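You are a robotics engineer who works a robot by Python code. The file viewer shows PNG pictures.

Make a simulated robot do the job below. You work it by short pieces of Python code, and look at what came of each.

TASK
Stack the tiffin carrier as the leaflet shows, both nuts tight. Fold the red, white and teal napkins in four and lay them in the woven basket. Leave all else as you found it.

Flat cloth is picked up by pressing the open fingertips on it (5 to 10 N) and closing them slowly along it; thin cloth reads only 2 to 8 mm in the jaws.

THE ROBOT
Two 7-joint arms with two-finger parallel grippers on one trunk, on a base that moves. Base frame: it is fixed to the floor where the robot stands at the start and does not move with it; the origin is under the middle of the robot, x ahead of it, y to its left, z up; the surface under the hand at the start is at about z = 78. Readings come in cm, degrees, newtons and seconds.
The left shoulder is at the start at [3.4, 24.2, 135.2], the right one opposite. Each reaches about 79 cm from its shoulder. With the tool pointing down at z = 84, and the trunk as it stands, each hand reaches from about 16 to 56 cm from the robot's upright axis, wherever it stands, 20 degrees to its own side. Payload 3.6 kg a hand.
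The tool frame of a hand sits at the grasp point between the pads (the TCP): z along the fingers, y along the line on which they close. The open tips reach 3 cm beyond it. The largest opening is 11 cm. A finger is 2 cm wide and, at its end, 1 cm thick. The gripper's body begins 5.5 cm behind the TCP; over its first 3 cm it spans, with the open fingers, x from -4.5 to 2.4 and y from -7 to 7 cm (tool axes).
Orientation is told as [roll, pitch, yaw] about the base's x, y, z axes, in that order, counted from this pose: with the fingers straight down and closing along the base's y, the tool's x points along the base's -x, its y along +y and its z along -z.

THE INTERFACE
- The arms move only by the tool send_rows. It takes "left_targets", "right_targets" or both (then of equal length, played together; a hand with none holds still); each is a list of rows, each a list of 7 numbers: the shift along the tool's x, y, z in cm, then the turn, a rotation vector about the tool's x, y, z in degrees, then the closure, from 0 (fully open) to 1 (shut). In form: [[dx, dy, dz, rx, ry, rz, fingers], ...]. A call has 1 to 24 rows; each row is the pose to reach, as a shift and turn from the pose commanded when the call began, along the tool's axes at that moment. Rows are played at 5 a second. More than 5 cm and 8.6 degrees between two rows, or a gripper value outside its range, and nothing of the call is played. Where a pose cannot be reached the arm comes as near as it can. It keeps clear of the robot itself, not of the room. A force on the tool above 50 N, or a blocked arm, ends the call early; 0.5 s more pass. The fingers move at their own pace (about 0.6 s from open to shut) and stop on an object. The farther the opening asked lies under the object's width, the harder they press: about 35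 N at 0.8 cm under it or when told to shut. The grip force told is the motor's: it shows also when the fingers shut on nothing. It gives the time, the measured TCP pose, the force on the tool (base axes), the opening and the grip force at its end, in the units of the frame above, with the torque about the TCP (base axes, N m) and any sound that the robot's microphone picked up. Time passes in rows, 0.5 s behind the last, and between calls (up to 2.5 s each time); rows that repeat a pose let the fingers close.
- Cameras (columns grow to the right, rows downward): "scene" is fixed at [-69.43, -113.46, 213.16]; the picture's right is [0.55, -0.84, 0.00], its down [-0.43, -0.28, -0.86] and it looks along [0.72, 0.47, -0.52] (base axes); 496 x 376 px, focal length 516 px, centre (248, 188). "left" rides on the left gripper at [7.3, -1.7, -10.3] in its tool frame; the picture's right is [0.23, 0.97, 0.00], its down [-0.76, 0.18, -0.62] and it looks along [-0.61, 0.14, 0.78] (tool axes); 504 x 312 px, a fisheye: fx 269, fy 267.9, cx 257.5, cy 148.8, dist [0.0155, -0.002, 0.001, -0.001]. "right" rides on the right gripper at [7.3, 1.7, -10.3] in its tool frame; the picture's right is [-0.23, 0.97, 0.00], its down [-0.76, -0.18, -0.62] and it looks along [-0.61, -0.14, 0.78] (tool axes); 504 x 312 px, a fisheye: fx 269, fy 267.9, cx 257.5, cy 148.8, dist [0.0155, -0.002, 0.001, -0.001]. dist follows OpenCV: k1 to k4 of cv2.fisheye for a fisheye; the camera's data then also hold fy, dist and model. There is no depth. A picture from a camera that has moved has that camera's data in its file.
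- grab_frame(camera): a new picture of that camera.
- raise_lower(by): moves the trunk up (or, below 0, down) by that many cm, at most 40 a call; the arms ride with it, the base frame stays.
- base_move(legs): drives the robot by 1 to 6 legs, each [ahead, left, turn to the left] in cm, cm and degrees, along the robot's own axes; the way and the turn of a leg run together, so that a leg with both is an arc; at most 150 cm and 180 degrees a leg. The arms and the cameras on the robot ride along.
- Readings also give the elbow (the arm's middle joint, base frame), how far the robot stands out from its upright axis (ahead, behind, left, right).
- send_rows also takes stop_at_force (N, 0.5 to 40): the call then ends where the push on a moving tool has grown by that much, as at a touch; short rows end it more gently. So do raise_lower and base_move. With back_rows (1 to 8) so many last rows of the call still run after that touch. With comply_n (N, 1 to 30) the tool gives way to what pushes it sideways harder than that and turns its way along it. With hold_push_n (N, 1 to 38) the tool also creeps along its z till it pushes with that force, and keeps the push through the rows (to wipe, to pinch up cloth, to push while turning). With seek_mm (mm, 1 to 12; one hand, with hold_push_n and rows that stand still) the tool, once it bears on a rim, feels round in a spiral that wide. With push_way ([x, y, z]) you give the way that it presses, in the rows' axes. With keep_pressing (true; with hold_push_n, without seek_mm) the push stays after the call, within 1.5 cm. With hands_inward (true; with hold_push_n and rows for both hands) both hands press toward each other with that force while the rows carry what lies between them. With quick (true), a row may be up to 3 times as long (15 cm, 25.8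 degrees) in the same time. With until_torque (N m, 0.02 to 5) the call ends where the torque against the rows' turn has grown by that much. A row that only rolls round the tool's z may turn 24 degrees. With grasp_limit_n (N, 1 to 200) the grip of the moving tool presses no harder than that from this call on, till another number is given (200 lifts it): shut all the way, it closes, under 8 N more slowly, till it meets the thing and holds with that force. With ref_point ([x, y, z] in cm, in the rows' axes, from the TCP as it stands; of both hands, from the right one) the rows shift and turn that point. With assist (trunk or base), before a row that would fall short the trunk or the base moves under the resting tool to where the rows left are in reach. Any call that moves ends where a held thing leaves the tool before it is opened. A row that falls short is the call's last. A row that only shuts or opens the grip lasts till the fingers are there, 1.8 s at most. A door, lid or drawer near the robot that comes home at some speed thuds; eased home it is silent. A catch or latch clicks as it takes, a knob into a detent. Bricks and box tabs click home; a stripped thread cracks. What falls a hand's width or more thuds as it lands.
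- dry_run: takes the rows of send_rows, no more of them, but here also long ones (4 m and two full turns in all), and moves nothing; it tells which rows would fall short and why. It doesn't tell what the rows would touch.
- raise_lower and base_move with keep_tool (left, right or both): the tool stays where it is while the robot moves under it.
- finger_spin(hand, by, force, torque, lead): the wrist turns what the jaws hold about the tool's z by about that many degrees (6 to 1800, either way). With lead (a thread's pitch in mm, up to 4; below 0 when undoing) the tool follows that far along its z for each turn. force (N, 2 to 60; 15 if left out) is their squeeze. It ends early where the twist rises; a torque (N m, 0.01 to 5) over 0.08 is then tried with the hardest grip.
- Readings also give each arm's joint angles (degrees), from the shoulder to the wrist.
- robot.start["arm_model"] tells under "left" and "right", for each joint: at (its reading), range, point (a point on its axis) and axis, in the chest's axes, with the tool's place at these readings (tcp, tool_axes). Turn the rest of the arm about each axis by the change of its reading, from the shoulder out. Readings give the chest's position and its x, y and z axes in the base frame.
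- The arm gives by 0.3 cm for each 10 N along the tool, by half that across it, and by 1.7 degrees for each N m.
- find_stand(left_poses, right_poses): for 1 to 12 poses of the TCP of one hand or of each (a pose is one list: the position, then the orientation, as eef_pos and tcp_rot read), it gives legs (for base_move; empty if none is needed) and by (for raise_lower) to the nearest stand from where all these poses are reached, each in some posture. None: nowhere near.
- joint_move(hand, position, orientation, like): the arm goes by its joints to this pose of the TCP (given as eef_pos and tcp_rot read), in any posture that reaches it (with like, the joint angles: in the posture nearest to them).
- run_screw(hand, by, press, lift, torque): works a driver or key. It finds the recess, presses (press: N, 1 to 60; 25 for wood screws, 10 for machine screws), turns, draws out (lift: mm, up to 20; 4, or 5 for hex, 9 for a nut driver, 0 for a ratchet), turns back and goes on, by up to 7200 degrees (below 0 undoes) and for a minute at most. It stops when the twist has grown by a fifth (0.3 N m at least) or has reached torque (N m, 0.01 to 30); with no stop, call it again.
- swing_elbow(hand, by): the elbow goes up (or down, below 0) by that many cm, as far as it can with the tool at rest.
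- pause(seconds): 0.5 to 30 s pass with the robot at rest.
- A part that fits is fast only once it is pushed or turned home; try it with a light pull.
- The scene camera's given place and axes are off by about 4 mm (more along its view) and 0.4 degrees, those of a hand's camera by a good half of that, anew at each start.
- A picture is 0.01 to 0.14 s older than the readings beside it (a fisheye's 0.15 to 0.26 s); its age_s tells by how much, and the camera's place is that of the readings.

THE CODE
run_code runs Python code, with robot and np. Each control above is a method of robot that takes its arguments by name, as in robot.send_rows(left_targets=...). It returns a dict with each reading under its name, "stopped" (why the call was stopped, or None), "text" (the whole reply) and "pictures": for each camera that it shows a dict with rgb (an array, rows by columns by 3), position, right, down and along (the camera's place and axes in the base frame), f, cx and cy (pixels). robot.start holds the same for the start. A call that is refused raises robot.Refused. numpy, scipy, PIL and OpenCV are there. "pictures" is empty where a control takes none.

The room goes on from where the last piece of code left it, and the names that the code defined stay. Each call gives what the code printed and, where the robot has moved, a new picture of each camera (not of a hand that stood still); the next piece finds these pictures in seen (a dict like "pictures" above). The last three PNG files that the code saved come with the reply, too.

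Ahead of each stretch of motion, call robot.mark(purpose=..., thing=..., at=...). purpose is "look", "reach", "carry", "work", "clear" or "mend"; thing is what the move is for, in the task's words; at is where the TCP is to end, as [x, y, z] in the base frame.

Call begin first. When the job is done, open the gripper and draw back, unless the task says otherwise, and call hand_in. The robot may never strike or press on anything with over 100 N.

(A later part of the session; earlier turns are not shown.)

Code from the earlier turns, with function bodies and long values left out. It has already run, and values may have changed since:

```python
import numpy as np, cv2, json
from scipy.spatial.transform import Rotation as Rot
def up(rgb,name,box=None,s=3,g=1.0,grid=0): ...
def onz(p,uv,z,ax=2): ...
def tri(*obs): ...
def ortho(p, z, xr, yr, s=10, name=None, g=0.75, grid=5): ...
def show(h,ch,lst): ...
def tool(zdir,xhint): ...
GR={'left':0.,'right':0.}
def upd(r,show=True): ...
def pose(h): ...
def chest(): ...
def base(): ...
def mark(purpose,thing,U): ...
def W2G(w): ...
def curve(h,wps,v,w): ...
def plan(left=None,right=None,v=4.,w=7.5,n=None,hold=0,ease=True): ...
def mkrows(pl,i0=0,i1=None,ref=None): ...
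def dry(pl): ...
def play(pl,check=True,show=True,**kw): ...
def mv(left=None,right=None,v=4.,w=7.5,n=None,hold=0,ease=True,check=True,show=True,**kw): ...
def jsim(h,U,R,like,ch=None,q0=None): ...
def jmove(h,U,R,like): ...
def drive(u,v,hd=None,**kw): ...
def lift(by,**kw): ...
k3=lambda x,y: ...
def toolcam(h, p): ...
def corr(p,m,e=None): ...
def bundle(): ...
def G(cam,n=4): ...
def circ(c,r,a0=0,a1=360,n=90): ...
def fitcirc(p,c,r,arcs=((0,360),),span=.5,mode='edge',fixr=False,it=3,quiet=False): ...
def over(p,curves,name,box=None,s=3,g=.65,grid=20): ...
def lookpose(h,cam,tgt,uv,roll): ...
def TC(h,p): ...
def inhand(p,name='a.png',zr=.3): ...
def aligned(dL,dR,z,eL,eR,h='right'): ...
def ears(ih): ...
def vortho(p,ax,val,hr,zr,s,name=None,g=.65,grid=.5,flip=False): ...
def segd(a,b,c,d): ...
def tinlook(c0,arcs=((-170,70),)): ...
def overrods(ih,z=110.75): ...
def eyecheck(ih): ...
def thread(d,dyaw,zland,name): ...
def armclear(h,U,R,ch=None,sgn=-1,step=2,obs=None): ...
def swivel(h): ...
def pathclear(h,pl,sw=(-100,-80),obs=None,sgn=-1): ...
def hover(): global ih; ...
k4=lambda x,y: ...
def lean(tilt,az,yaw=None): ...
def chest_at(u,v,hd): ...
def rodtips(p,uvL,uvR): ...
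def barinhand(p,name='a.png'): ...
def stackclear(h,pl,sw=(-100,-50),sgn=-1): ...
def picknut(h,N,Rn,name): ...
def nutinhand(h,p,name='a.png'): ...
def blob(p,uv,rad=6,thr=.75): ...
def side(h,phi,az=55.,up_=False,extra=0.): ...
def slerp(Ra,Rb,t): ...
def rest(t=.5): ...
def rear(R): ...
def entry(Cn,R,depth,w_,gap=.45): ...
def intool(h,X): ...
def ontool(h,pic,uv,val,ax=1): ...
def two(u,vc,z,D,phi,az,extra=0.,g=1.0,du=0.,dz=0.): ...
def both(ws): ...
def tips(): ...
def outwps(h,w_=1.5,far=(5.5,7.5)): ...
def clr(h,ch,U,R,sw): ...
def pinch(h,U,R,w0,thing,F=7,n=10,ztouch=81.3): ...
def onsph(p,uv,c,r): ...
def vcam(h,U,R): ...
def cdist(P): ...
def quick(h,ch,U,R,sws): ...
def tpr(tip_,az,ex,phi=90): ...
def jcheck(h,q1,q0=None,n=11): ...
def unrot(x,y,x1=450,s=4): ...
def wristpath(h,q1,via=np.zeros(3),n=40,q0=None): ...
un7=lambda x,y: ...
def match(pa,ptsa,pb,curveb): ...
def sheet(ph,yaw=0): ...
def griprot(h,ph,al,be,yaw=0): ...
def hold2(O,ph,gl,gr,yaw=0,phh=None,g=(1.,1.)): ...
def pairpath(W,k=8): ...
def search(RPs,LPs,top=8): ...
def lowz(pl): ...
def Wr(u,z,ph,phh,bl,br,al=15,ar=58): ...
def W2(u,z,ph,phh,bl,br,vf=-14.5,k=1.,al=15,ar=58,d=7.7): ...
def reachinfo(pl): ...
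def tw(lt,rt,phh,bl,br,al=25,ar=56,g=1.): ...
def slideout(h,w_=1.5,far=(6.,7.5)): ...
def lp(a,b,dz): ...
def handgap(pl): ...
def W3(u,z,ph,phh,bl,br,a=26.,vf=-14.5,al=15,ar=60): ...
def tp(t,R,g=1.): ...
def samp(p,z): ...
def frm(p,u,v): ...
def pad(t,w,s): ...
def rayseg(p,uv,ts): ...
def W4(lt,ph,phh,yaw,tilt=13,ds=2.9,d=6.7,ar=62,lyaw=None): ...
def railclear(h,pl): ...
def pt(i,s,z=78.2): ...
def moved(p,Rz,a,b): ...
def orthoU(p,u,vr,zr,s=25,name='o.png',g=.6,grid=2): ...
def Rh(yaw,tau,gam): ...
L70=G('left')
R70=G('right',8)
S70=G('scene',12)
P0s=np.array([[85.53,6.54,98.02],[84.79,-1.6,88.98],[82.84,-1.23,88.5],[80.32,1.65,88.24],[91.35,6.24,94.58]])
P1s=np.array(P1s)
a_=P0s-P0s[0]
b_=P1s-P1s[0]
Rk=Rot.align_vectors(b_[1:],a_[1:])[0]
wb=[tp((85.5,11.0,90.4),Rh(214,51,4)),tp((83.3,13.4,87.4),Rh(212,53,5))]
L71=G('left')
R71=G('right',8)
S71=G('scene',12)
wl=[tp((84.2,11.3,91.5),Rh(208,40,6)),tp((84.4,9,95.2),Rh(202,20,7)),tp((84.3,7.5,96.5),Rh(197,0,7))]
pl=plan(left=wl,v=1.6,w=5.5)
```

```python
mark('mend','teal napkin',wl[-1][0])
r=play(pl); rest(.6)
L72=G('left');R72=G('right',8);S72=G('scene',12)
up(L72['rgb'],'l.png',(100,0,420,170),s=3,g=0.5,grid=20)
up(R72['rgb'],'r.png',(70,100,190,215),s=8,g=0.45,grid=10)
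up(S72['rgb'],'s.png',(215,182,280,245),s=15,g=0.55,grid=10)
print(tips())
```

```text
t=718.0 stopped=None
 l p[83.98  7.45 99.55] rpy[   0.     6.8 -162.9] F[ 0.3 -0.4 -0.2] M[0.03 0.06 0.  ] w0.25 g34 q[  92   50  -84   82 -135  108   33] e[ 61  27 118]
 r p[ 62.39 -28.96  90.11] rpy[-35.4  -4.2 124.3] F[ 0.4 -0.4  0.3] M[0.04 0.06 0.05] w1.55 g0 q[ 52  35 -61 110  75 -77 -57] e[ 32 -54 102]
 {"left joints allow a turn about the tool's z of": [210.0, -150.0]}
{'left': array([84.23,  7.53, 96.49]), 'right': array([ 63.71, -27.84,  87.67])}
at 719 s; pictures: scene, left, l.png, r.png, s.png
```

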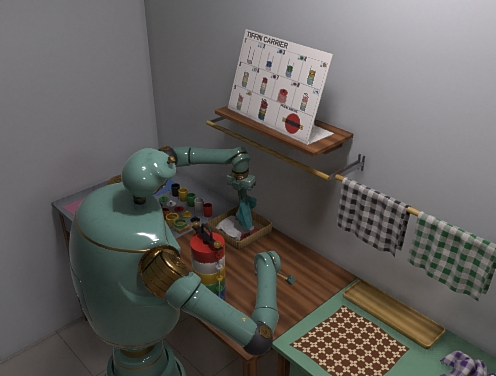

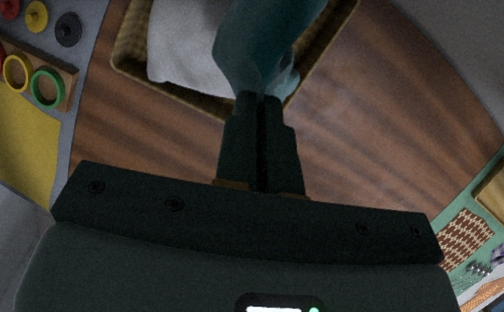

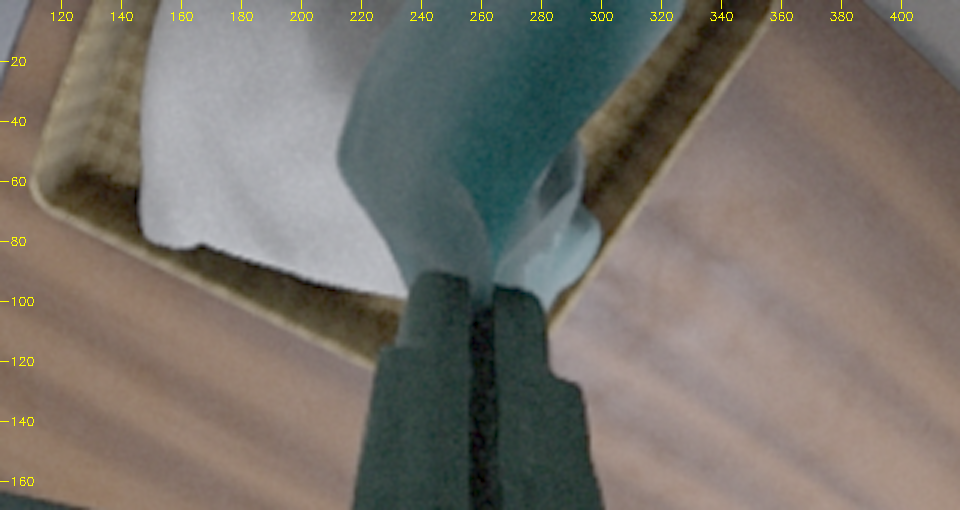

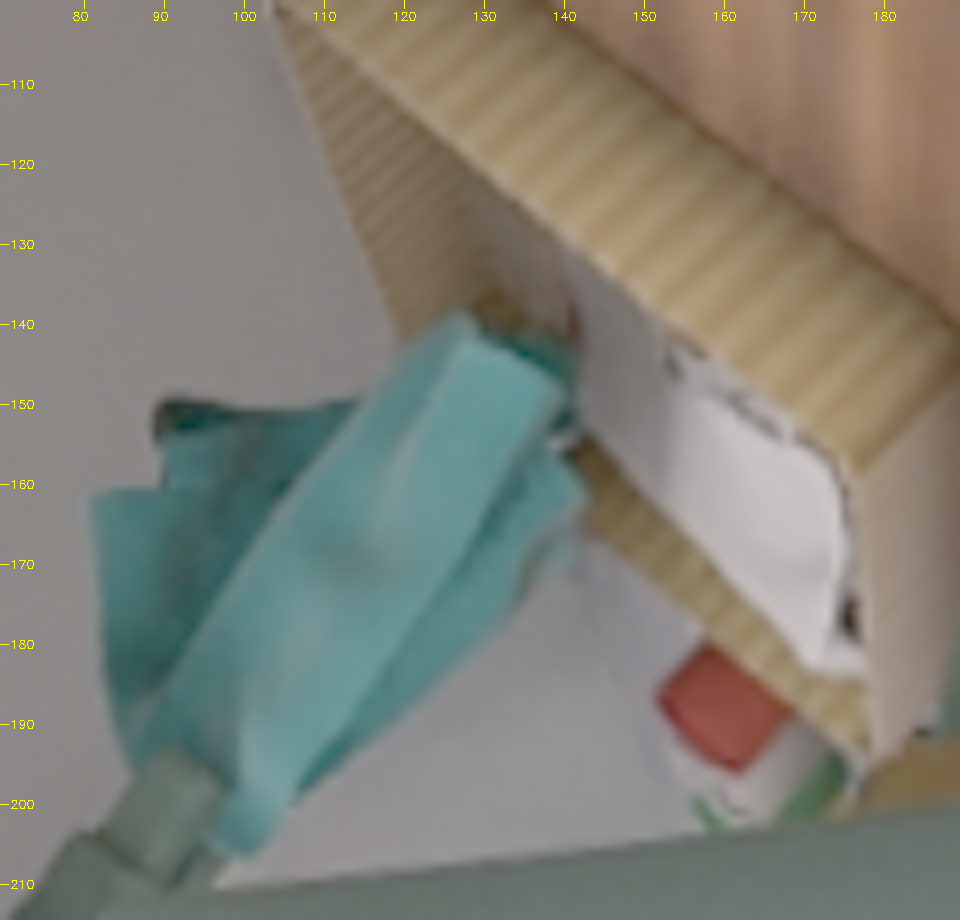

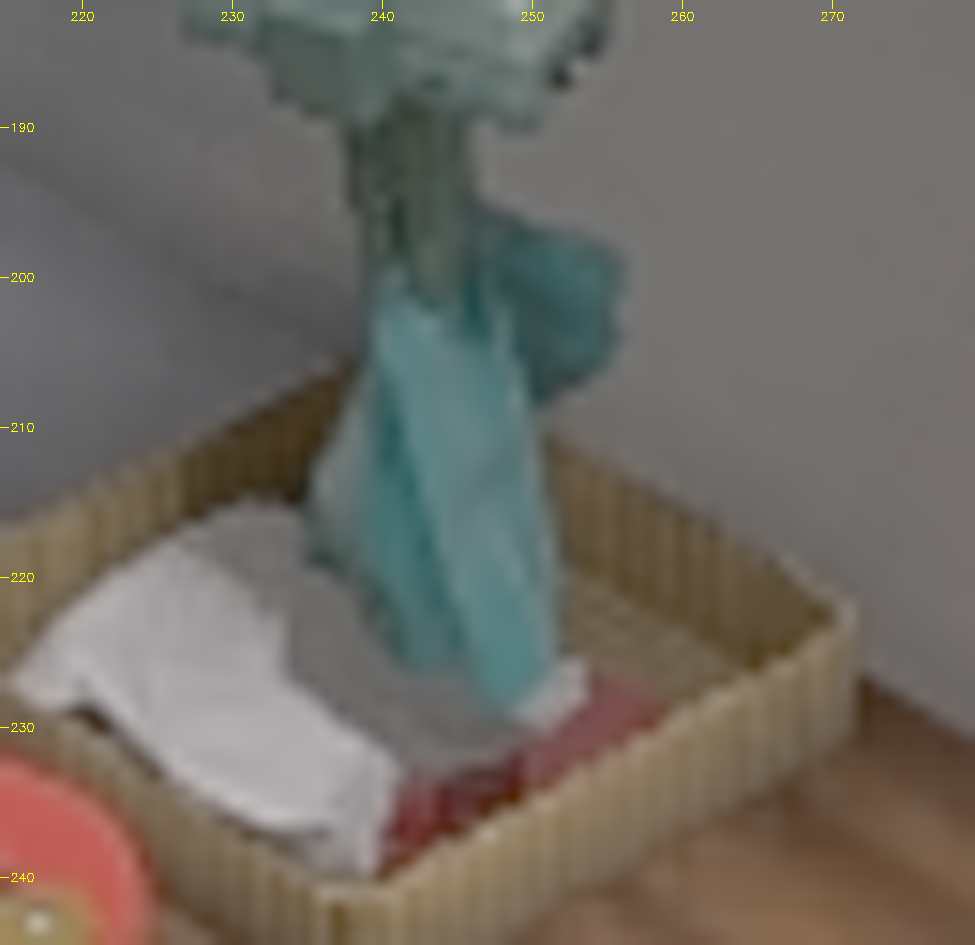

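```python
pT=tips()['left']; Rl=pose('left')[1]; xh=Rl[:,0]*[1,1,0]; xh/=np.linalg.norm(xh); yh=np.array([xh[1],-xh[0],0])
for n,a,b in [('spine',(81,162),(256,198.5)),('inner',(89,150),(255,206)),('top1',(127,139),(251.7,225)),('top2',(129,142),(250.5,227.5)),('top3',(139,148),(248,229)),('lowfold',(143,161),(241.5,226))]:
    t_=tri((R72,a),(S72,b)); d=t_[0]-pT; print(n,t_,np.round([d@xh,d@yh,d[2]],1))
t_=tri((L72,(213,53)),(S72,(235.3,218))); d=t_[0]-pT; print('bulge',t_,np.round([d@xh,d@yh,d[2]],1))
t_=tri((L72,(299,78)),(S72,(250,228)),(R72,(132,144))); d=t_[0]-pT; print('top',t_,np.round([d@xh,d@yh,d[2]],1))
up(L72['rgb'],'l.png',(195,0,345,120),s=7,g=0.42,grid=10)
up(R72['rgb'],'r.png',(76,130,150,212),s=13,g=0.4,grid=5)
up(S72['rgb'],'s.png',(230,190,260,234),s=24,g=0.5,grid=5)
```

```text
spine (array([91.01,  6.77, 94.25]), [[-0.5, -0.3], [-0.3, 0.1]]) [ 6.3  2.7 -2.2]
inner (array([90.4 ,  5.89, 91.37]), [[2.3, 1.3], [1.1, -0.5]]) [ 5.4  3.4 -5.1]
top1 (array([84.87,  2.74, 85.54]), [[0.7, 0.3], [0.3, -0.2]]) [ -0.8   4.8 -10.9]
top2 (array([83.11,  1.37, 85.98]), [[2.1, 0.8], [0.8, -0.5]]) [ -2.9   5.6 -10.5]
top3 (array([81.38,  1.55, 85.71]), [[0.1, 0.0], [0.0, -0.0]]) [ -4.5   4.9 -10.8]
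lowfold (array([80.39,  4.46, 86.28]), [[0.2, 0.0], [0.1, -0.1]]) [ -4.6   1.8 -10.2]
bulge (array([83.22, 11.29, 85.6 ]), [[-1.4, 0.4], [0.3, 0.1]]) [  0.1  -3.9 -10.9]
top (array([84.23,  2.92, 84.93]), [[-6.7, 5.7], [0.6, -1.6], [0.6, -4.4]]) [ -1.4   4.4 -11.6]
at 719 s; pictures: l.png, r.png, s.png
```

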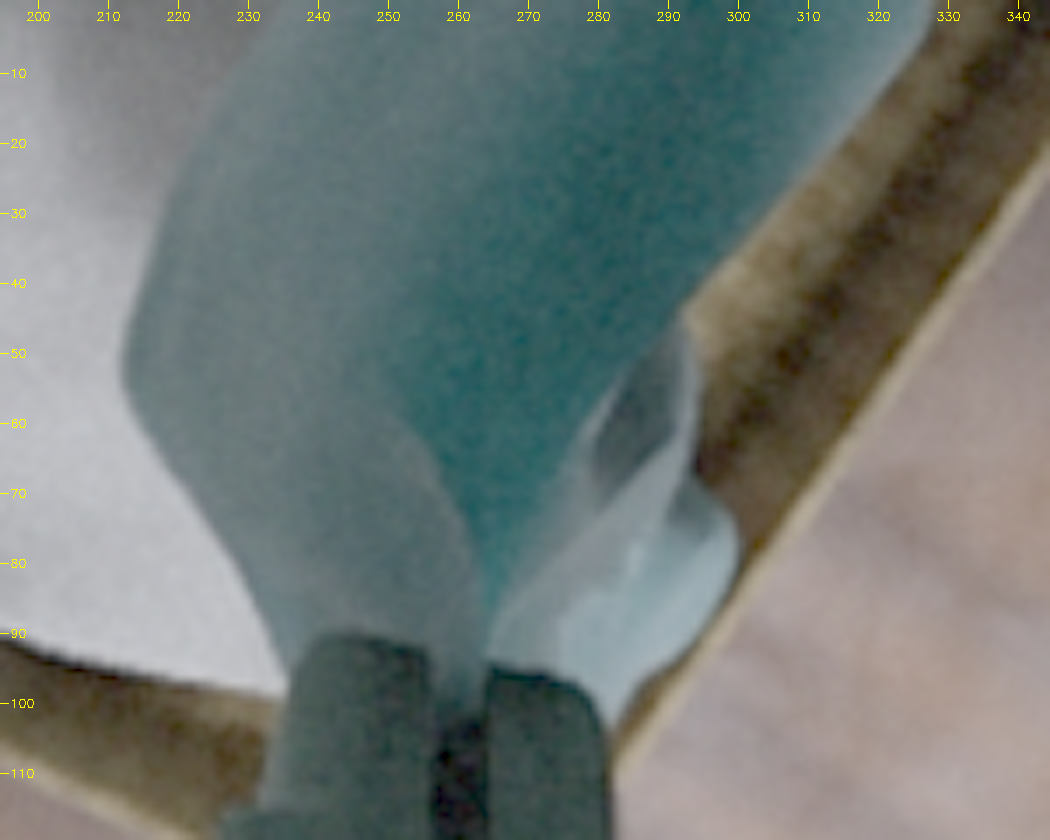

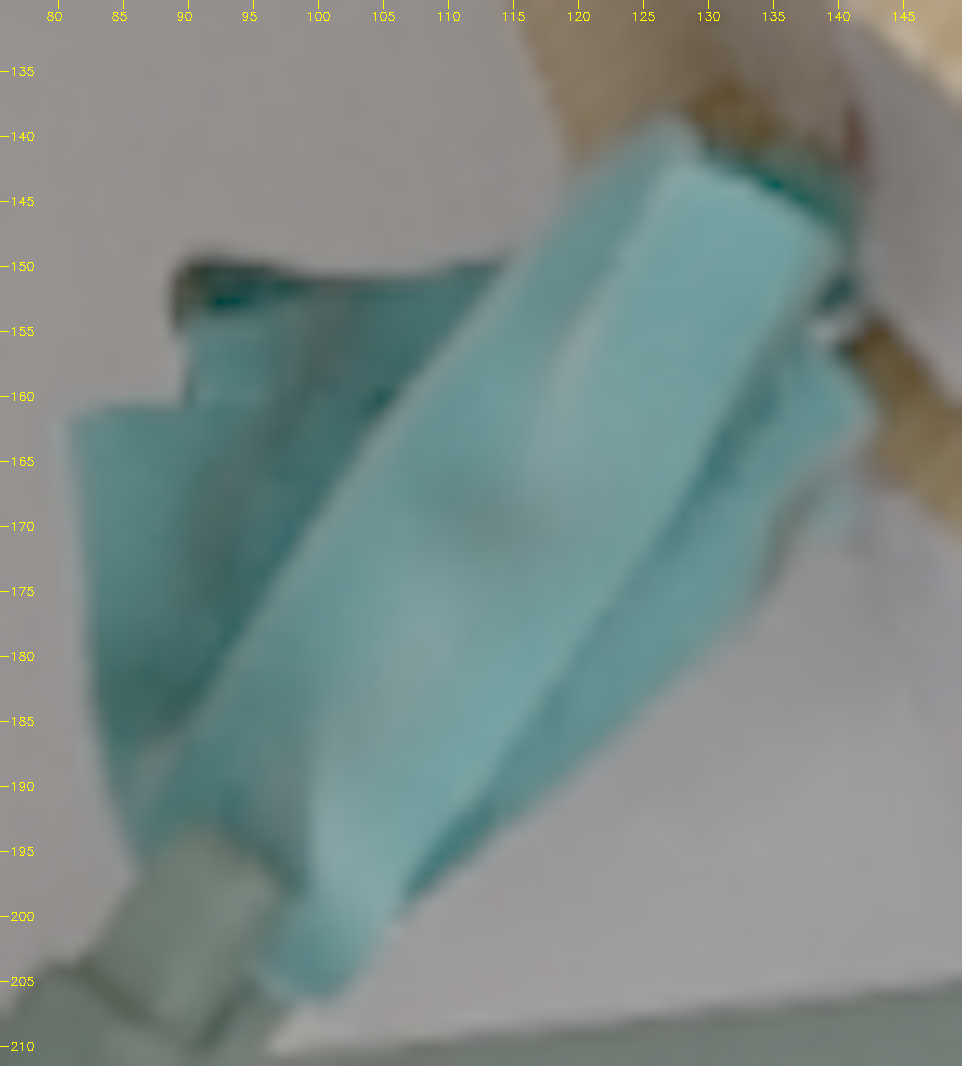

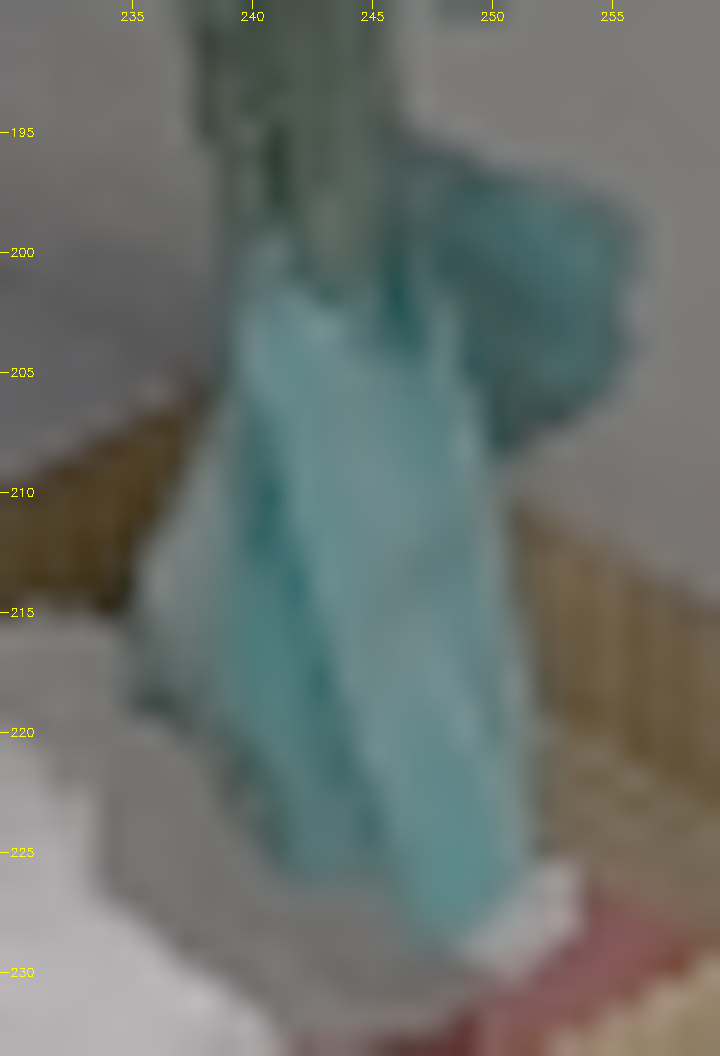

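```python
w1=[tp((82.8,3.8,97.6),Rh(190,0,15)),tp((77,-6,98.3),Rh(172,0,12)),tp((68.5,-21,96.8),Rh(150,0,6)),tp((63.8,-29,94.6),Rh(143,0,4))]
w2=[tp((64.0,-28.2,92.6),Rh(143,0,4)),tp((65.3,-24.3,91.2),Rh(143,0,5)),tp((66.8,-20,88.2),Rh(142,0,6)),tp((68.2,-16,84.2),Rh(141,0,7)),tp((69.5,-12.2,81.4),Rh(138,0,8)),tp((71.4,-7.6,80.5),Rh(133,0,8))]
w3=[tp((73.2,-4.5,83.5),Rh(128,0,8)),tp((75.8,-0.8,86.3),Rh(124,0,8)),tp((80.5,5,87),Rh(122,-5,8)),tp((85.5,11,85.5),Rh(120,-11,8)),tp((89.5,16,83),Rh(119,-15,8))]
pR,RR_=pose('right'); wr=[(pR+[-3,-6,5],RR_,GR['right']),(pR+[-10,-21,10],RR_,GR['right'])]
pa=plan(left=w1,v=2.6,w=5.5); N=len(pa['left']); pb=plan(right=wr,v=3.2); nb=len(pb['right']); print(N,nb)
pl={'left':pa['left'],'right':pb['right']+[pb['right'][-1]]*(N-nb)}
print(dry(pl)); handgap(pl); railclear('left',pl); stackclear('left',pl,(70,100),0)
for W in (w2,w3):
    p2={'left':W}; railclear('left',p2); stackclear('left',p2,(70,100),0); reachinfo(p2); lowz(p2)
show('left',chest(),[('W%d'%i,w[0],w[1]) for i,w in enumerate([w1[-1],w2[2],w2[-1],w3[2],w3[-1]])])
show('right',chest(),[('R',wr[-1][0],wr[-1][1])]); print(swivel('left'))
```

```text
18 10
every row is in reach
 hand gap [35.3, 35.2, 35.1, 34.8, 34.6, 34.4, 34.3, 34.3, 34.5, 33.2, 30.7, 28.2, 25.7, 23.3, 20.7, 18.2, 15.6, 14.5]
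  left rail [2.1, 2.4, 2.9, 3.3, 3.8, 4.5, 5.2, 6.0, 6.8, 7.6, 8.4, 9.3, 10.2, 11.1, 12.3, 13.5, 14.7, 15.2]
  arm/wrist/body: 18.9/27.8/27.1 18.8/25.4/24.8 18.5/23.6/22.9 18.2/22.4/21.3 17.8/21.1/19.5 17.3/19.9/17.7 16.7/18.6/16.0 15.9/17.6/14.6 15.1/16.7/13.3 14.1/15.9/12.2 13.1/15.0/11.3 12.0/14.2/10.7 10.8/13.7/10.4 9.5/13.4/10.3 8.1/13.0/10.4 6.7/12.4/10.6 5.3/12.1/11.1 4.7/12.1/11.2
  left rail [16.1, 16.1, 17.2, 19.6, 18.7, 17.1]
  arm/wrist/body: 4.7/10.9/10.9 6.3/9.6/9.0 6.3/7.7/7.5 6.4/6.0/7.5 7.9/6.7/7.1 11.2/9.6/8.8
  left reach [50.5, 48.1, 46.1, 45.2, 44.7, 44.5]
  left lowest body z [100.9, 99.5, 96.4, 92.3, 89.5, 88.6]
  left rail [15.6, 13.3, 9.6, 5.4, 2.0]
  arm/wrist/body: 14.4/12.7/11.5 18.2/17.2/15.7 19.0/22.5/21.8 19.2/27.5/27.7 19.1/32.2/32.9
  left reach [43.8, 44.3, 46.2, 49.2, 52.7]
  left lowest body z [91.6, 94.4, 94.4, 92.1, 89.0]
W0        | n26 m 24 q[  92    1  -89   76  114 -106  -89] e[ 62   1 117] | n23 m 24 q[  92    1  -89   76 -133  106   23] e[ 62   1 117]
W1        | n28 m 41 q[  82   18  -88   91  102 -101  -94] e[ 63  10 112] | n23 m 39 q[  96   16 -107   91 -121   83   34] e[ 64   9 119]
W2        | n34 m 48 q[  51   32  -57   96   84 -108 -124] e[ 57  21 101] | n28 m 36 q[  89   36 -111   96 -125   69   19] e[ 63  20 115]
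W3        | n40 m 20 q[  48   39  -33   91   90 -120 -152] e[ 56  25 102] | n38 m 43 q[  93   52 -104   91 -120   76  -20] e[ 60  28 118]
W4        | n41 m 28 q[  47    7   27   69   27 -111  144] e[55 11 98] | n49 m 44 q[  84   53 -100   69 -120   64  -39] e[ 60  29 115]
R         | n35 m 26 q[ -28  118   13  118  136  -31 -119] e[ 20 -62 131] | n36 m 26 q[-28 118  13 118 -60  31  46] e[ 20 -62 131]
84.00000000000001
at 719 s; pictures: scene
```

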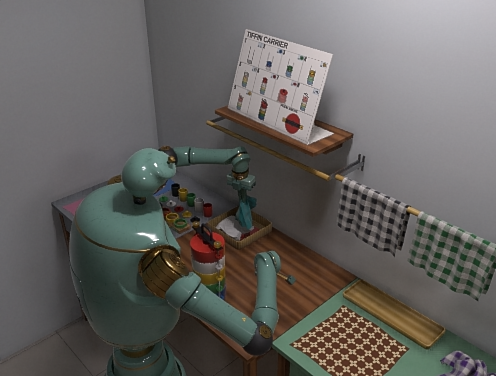

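```python
mark('mend','teal napkin',w1[-1][0])
r=play(pl); rest(.5)
L73=G('left');R73=G('right',6);S73=G('scene',10)
up(L73['rgb'],'l.png',(120,0,400,150),s=3,g=0.5,grid=20)
up(R73['rgb'],'r.png',None,s=2,g=0.5,grid=20)
up(S73['rgb'],'s.png',(235,235,305,305),s=12,g=0.55,grid=10)
print(tips(),swivel('left'))
```

```text
t=723.0 stopped=None
 l p[ 63.66 -29.01  97.48] rpy[ -0.3   4.3 143.2] F[ 0.6 -0.5  0.1] M[0.07 0.1  0.03] w0.26 g34 q[  93    0  -90   76 -131  104   25] e[ 62   1 118]
 r p[ 52.39 -49.9  100.19] rpy[-35.3  -4.1 124.3] F[ 0.4 -0.2 -0.1] M[0.06 0.02 0.04] w1.55 g0 q[ 50  76 -45 118 114 -71 -88] e[ 16 -64 115]
 {"left joints allow a turn about the tool's z of": [200.0, -160.0], "right joints allow a turn about the tool's z of": [260.0, -90.0]}
{'left': array([ 63.84, -29.11,  94.5 ]), 'right': array([ 53.72, -48.79,  97.74])} 92.00000000000003
at 725 s; pictures: scene, right, left, l.png, r.png, s.png
```

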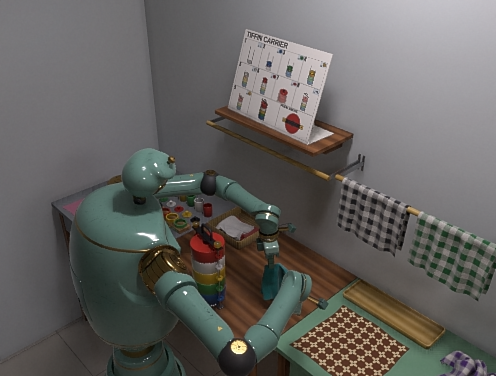

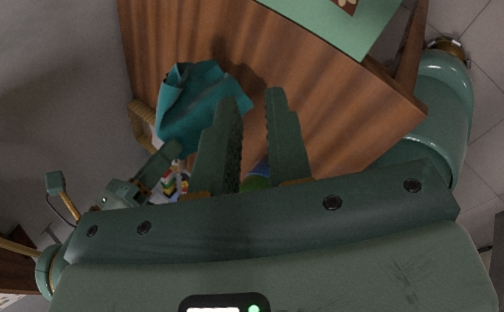

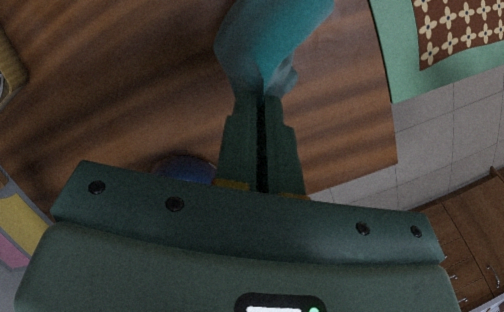

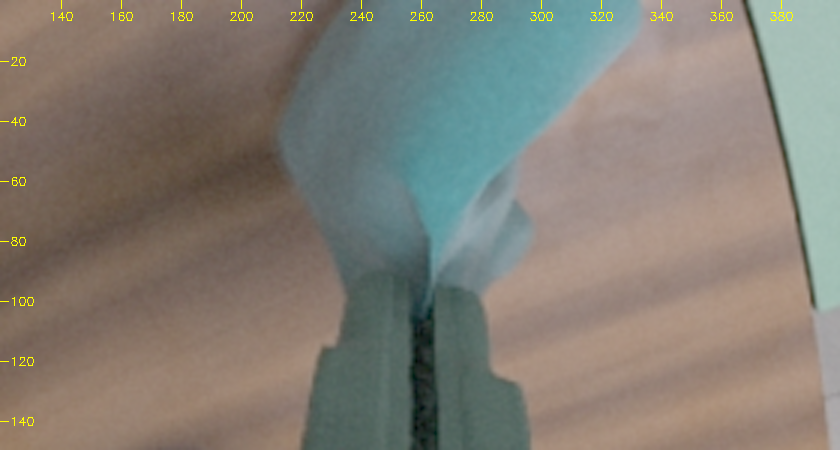

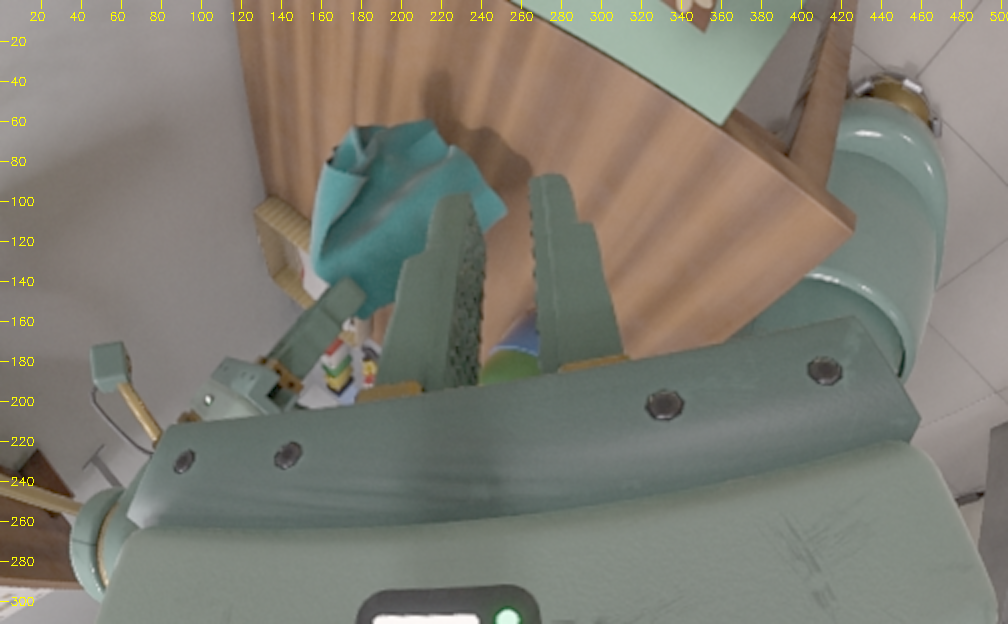

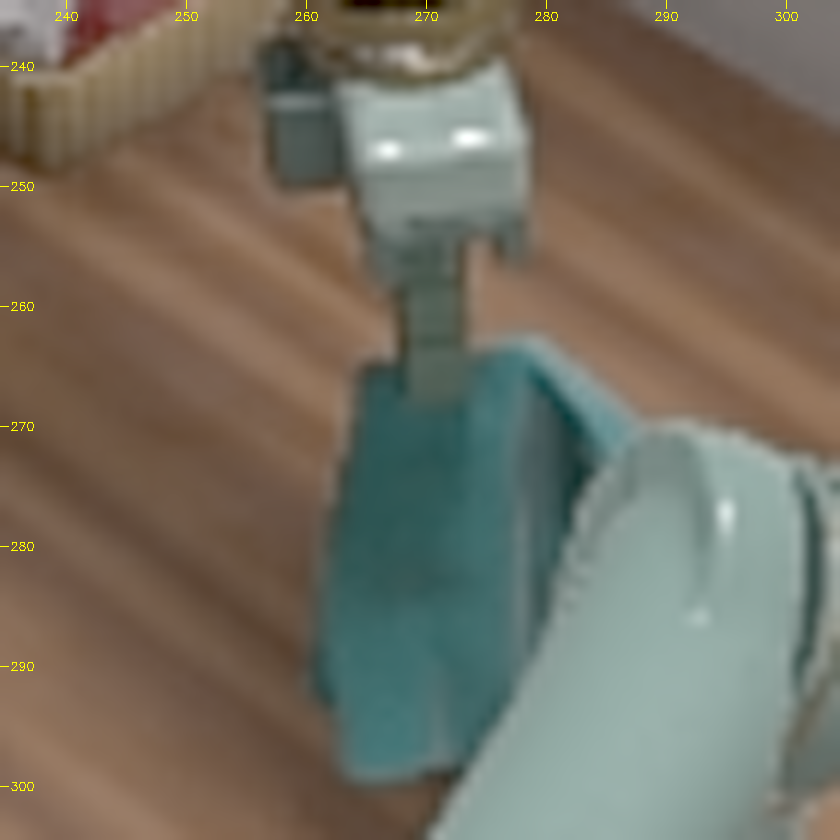

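```python
pl=plan(left=w2,v=1.4,w=4); print(len(pl['left']),dry(pl)); stackclear('left',pl,(75,100),0)
mark('mend','teal napkin',w2[-1][0])
r=play(pl)
L74=G('left');R74=G('right',8);S74=G('scene',10)
up(L74['rgb'],'l.png',(160,0,504,240),s=3,g=0.5,grid=20)
up(R74['rgb'],'r.png',(150,60,290,180),s=7,g=0.5,grid=10)
up(S74['rgb'],'s.png',(220,230,290,295),s=13,g=0.55,grid=10)
print(tips(),swivel('left'))
```

```text
21 every row is in reach
  arm/wrist/body: 6.3/11.5/11.1 6.5/10.9/10.8 7.0/10.3/10.3 7.7/9.9/9.6 7.8/9.6/9.1 7.7/9.4/8.6 7.6/9.0/8.1 7.4/8.3/7.8 7.3/7.7/7.5 7.1/7.1/7.4 6.9/6.6/7.3 6.8/6.3/7.3 6.9/6.1/7.4 7.0/6.0/7.5 7.3/6.1/7.2 7.7/6.4/7.1 8.3/6.8/7.1 9.1/7.5/7.4 10.0/8.3/7.8 10.9/9.2/8.5 11.4/9.6/8.8
t=729.4 stopped=None
 l p[71.16 -7.26 83.42] rpy[  0.    7.6 132.8] F[ 0.7 -0.8 -0.2] M[0.08 0.1  0.01] w0.26 g34 q[  77   38  -94   96 -136   81   10] e[ 62  21 111]
 r p[ 52.38 -49.9  100.19] rpy[-35.3  -4.1 124.2] F[ 0.1 -0.2  0.1] M[0.04 0.02 0.03] w1.55 g0 q[ 50  76 -45 118 114 -71 -88] e[ 16 -64 115]
 {"left joints allow a turn about the tool's z of": [200.0, -180.0]}
{'left': array([71.43, -7.55, 80.45]), 'right': array([ 53.72, -48.78,  97.75])} 92.00000000000003
at 730 s; pictures: scene, left, l.png, r.png, s.png
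```

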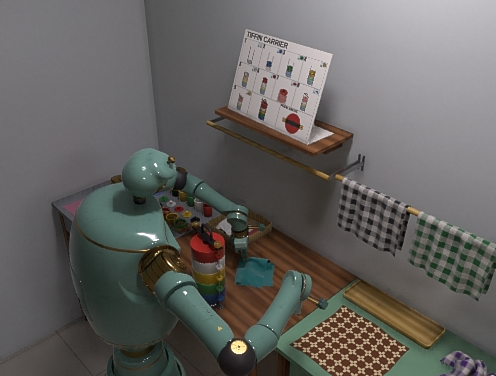

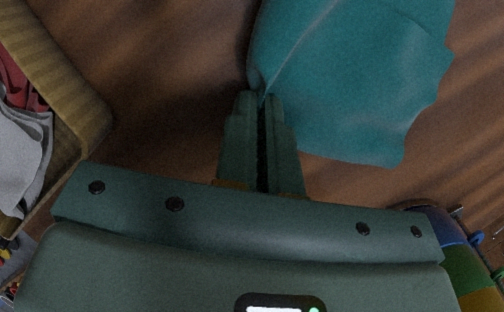

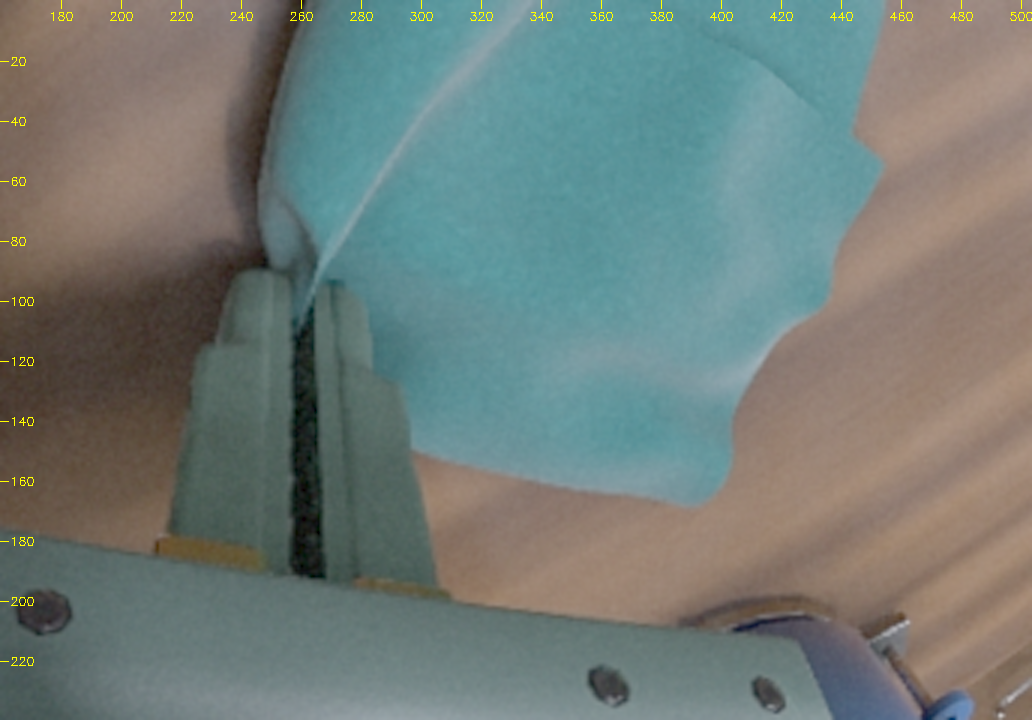

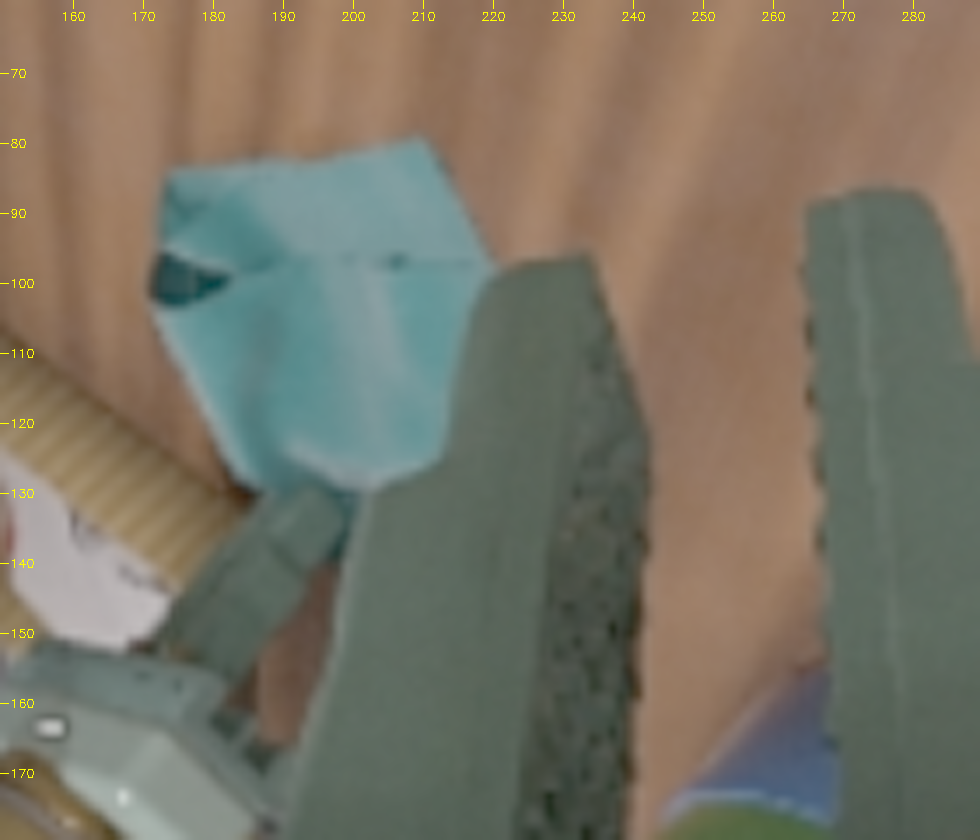

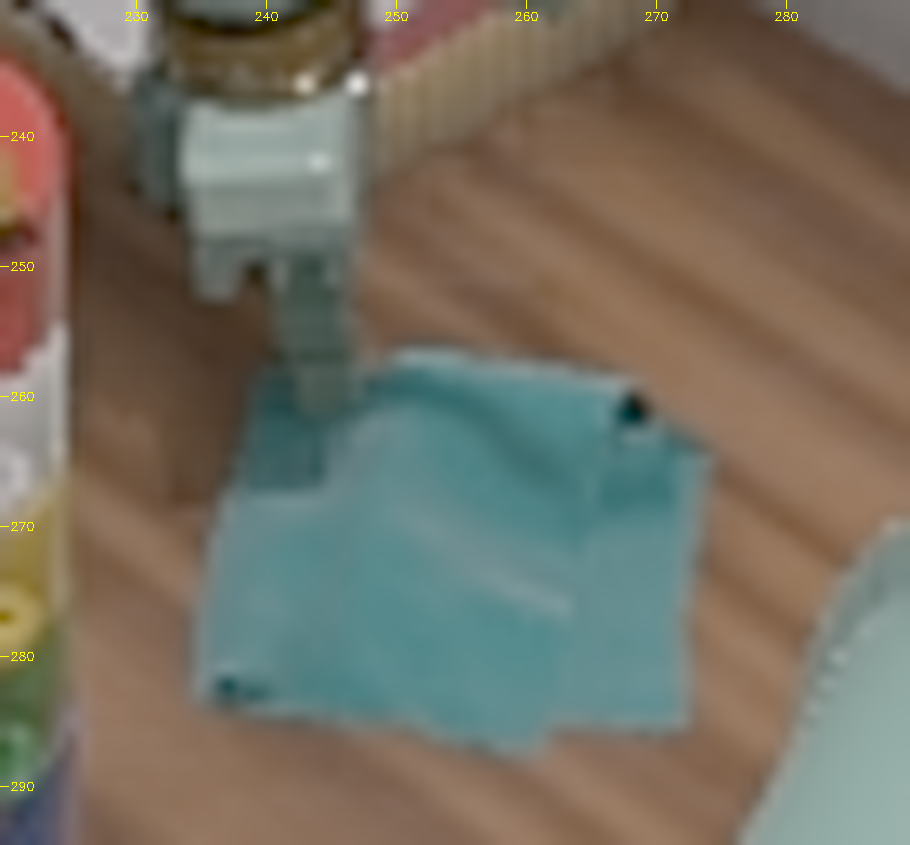

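```python
ortho(S74,78.8,(56,84),(-28,0),s=30,name='o.png',g=.6,grid=2)
ortho(R74,78.8,(56,84),(-28,0),s=30,name='o2.png',g=.55,grid=2)
ortho(L74,78.8,(56,84),(-28,0),s=30,name='o3.png',g=.5,grid=2)
```

```text
at 730 s; pictures: o.png, o2.png, o3.png
```

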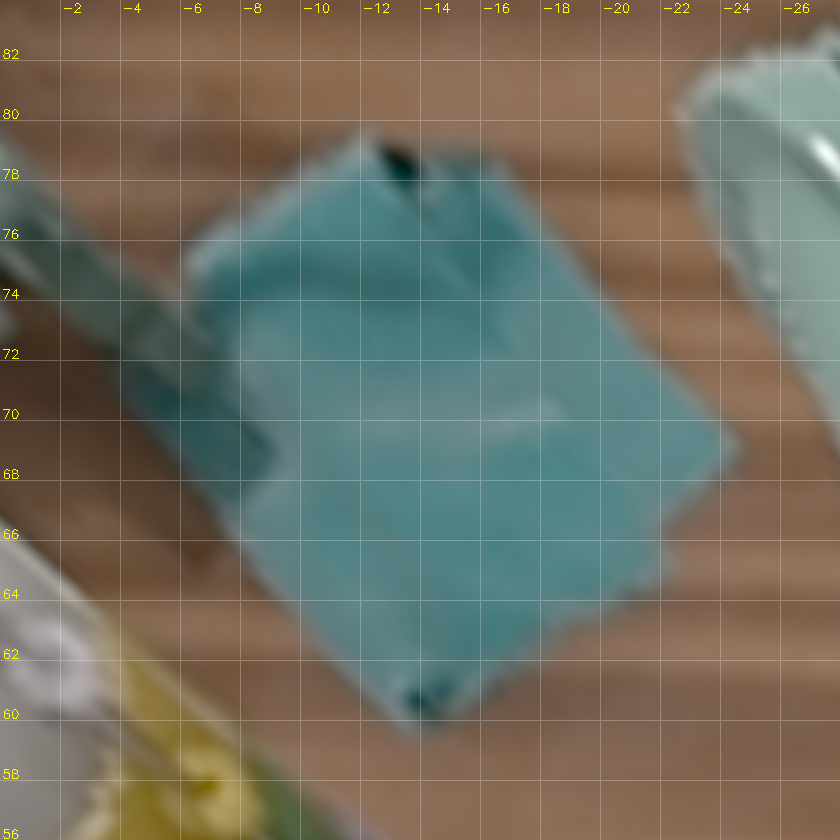

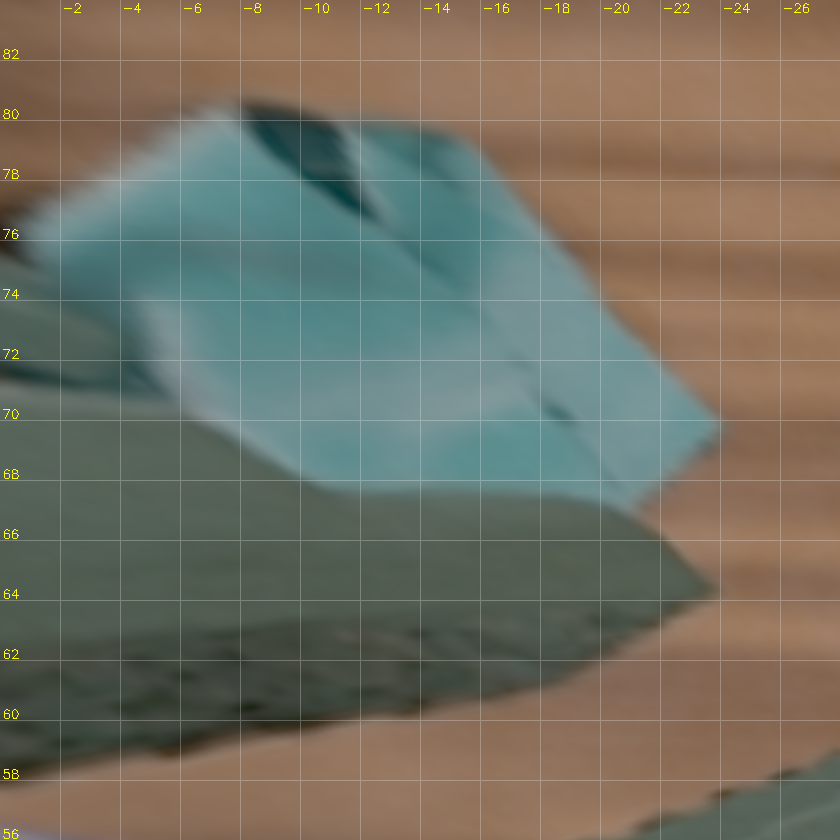

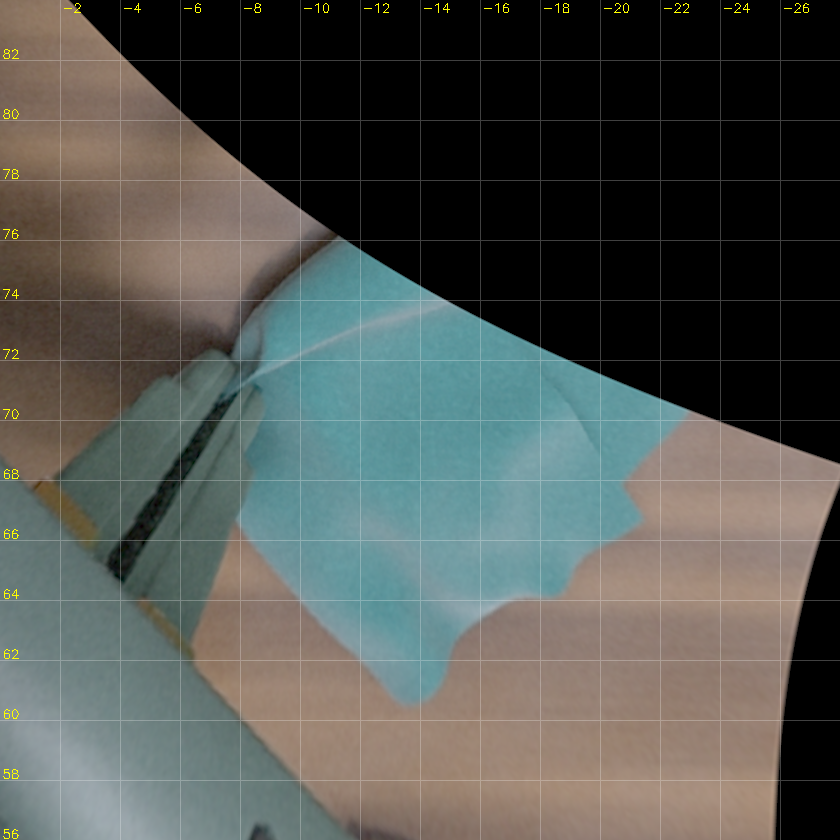

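```python
w3=[tp((71.9,-4.7,82.6),Rh(126,0,8)),tp((73.2,-1.7,85.3),Rh(118,0,8)),tp((76.4,1.9,86.5),Rh(114,0,8)),tp((80.6,6.2,87.1),Rh(113,-4,8)),tp((85,10.9,86.6),Rh(114,-10,8))]
pl=plan(left=w3,v=1.4,w=4); print(len(pl['left']),dry(pl)); railclear('left',pl); stackclear('left',pl,(75,100),0)
mark('carry','teal napkin',tp((89.6,16.2,83),Rh(116,-15,8))[0])
r=play(pl)
L75=G('left');R75=G('right',8);S75=G('scene',10)
up(L75['rgb'],'l.png',(160,0,504,240),s=3,g=0.5,grid=20)
up(R75['rgb'],'r.png',(120,85,230,185),s=8,g=0.5,grid=10)
up(S75['rgb'],'s.png',(200,195,280,265),s=12,g=0.55,grid=10)
print(tips(),swivel('left'))
```

```text
19 every row is in reach
  left rail [17.1, 17.1, 17.1, 17.0, 16.8, 15.9, 15.1, 14.4, 13.4, 12.5, 11.6, 10.8, 9.9, 9.0, 8.2, 7.4, 6.7, 5.9, 5.6]
  arm/wrist/body: 11.8/10.1/9.1 12.5/10.7/9.6 13.3/11.5/10.3 14.2/12.4/11.2 15.2/13.4/12.2 16.4/14.6/13.3 17.6/15.8/14.5 19.0/17.2/15.7 19.2/18.6/17.0 19.3/19.9/18.2 19.4/21.0/19.3 19.5/22.0/20.4 19.5/23.1/21.6 19.6/24.1/22.7 19.6/25.0/23.8 19.7/25.9/24.9 19.7/26.8/26.0 19.7/27.6/27.0 19.8/28.0/27.5
t=733.6 stopped=None
 l p[84.32 11.09 89.5 ] rpy[-10.    8.  112.7] F[ 0.2 -0.9 -0.2] M[0.09 0.05 0.04] w0.25 g34 q[  86   56  -95   83 -123   76  -39] e[ 59  30 116]
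 r p[ 52.39 -49.9  100.19] rpy[-35.3  -4.1 124.2] F[ 0.1 -0.4  0. ] M[0.06 0.01 0.04] w1.55 g0 q[ 50  76 -45 118 114 -71 -88] e[ 16 -64 115]
 {"left joints allow a turn about the tool's z of": [140.0, -230.0]}
{'left': array([84.96, 10.92, 86.57]), 'right': array([ 53.73, -48.78,  97.75])} 94.0
at 734 s; pictures: scene, left, l.png, r.png, s.png
```

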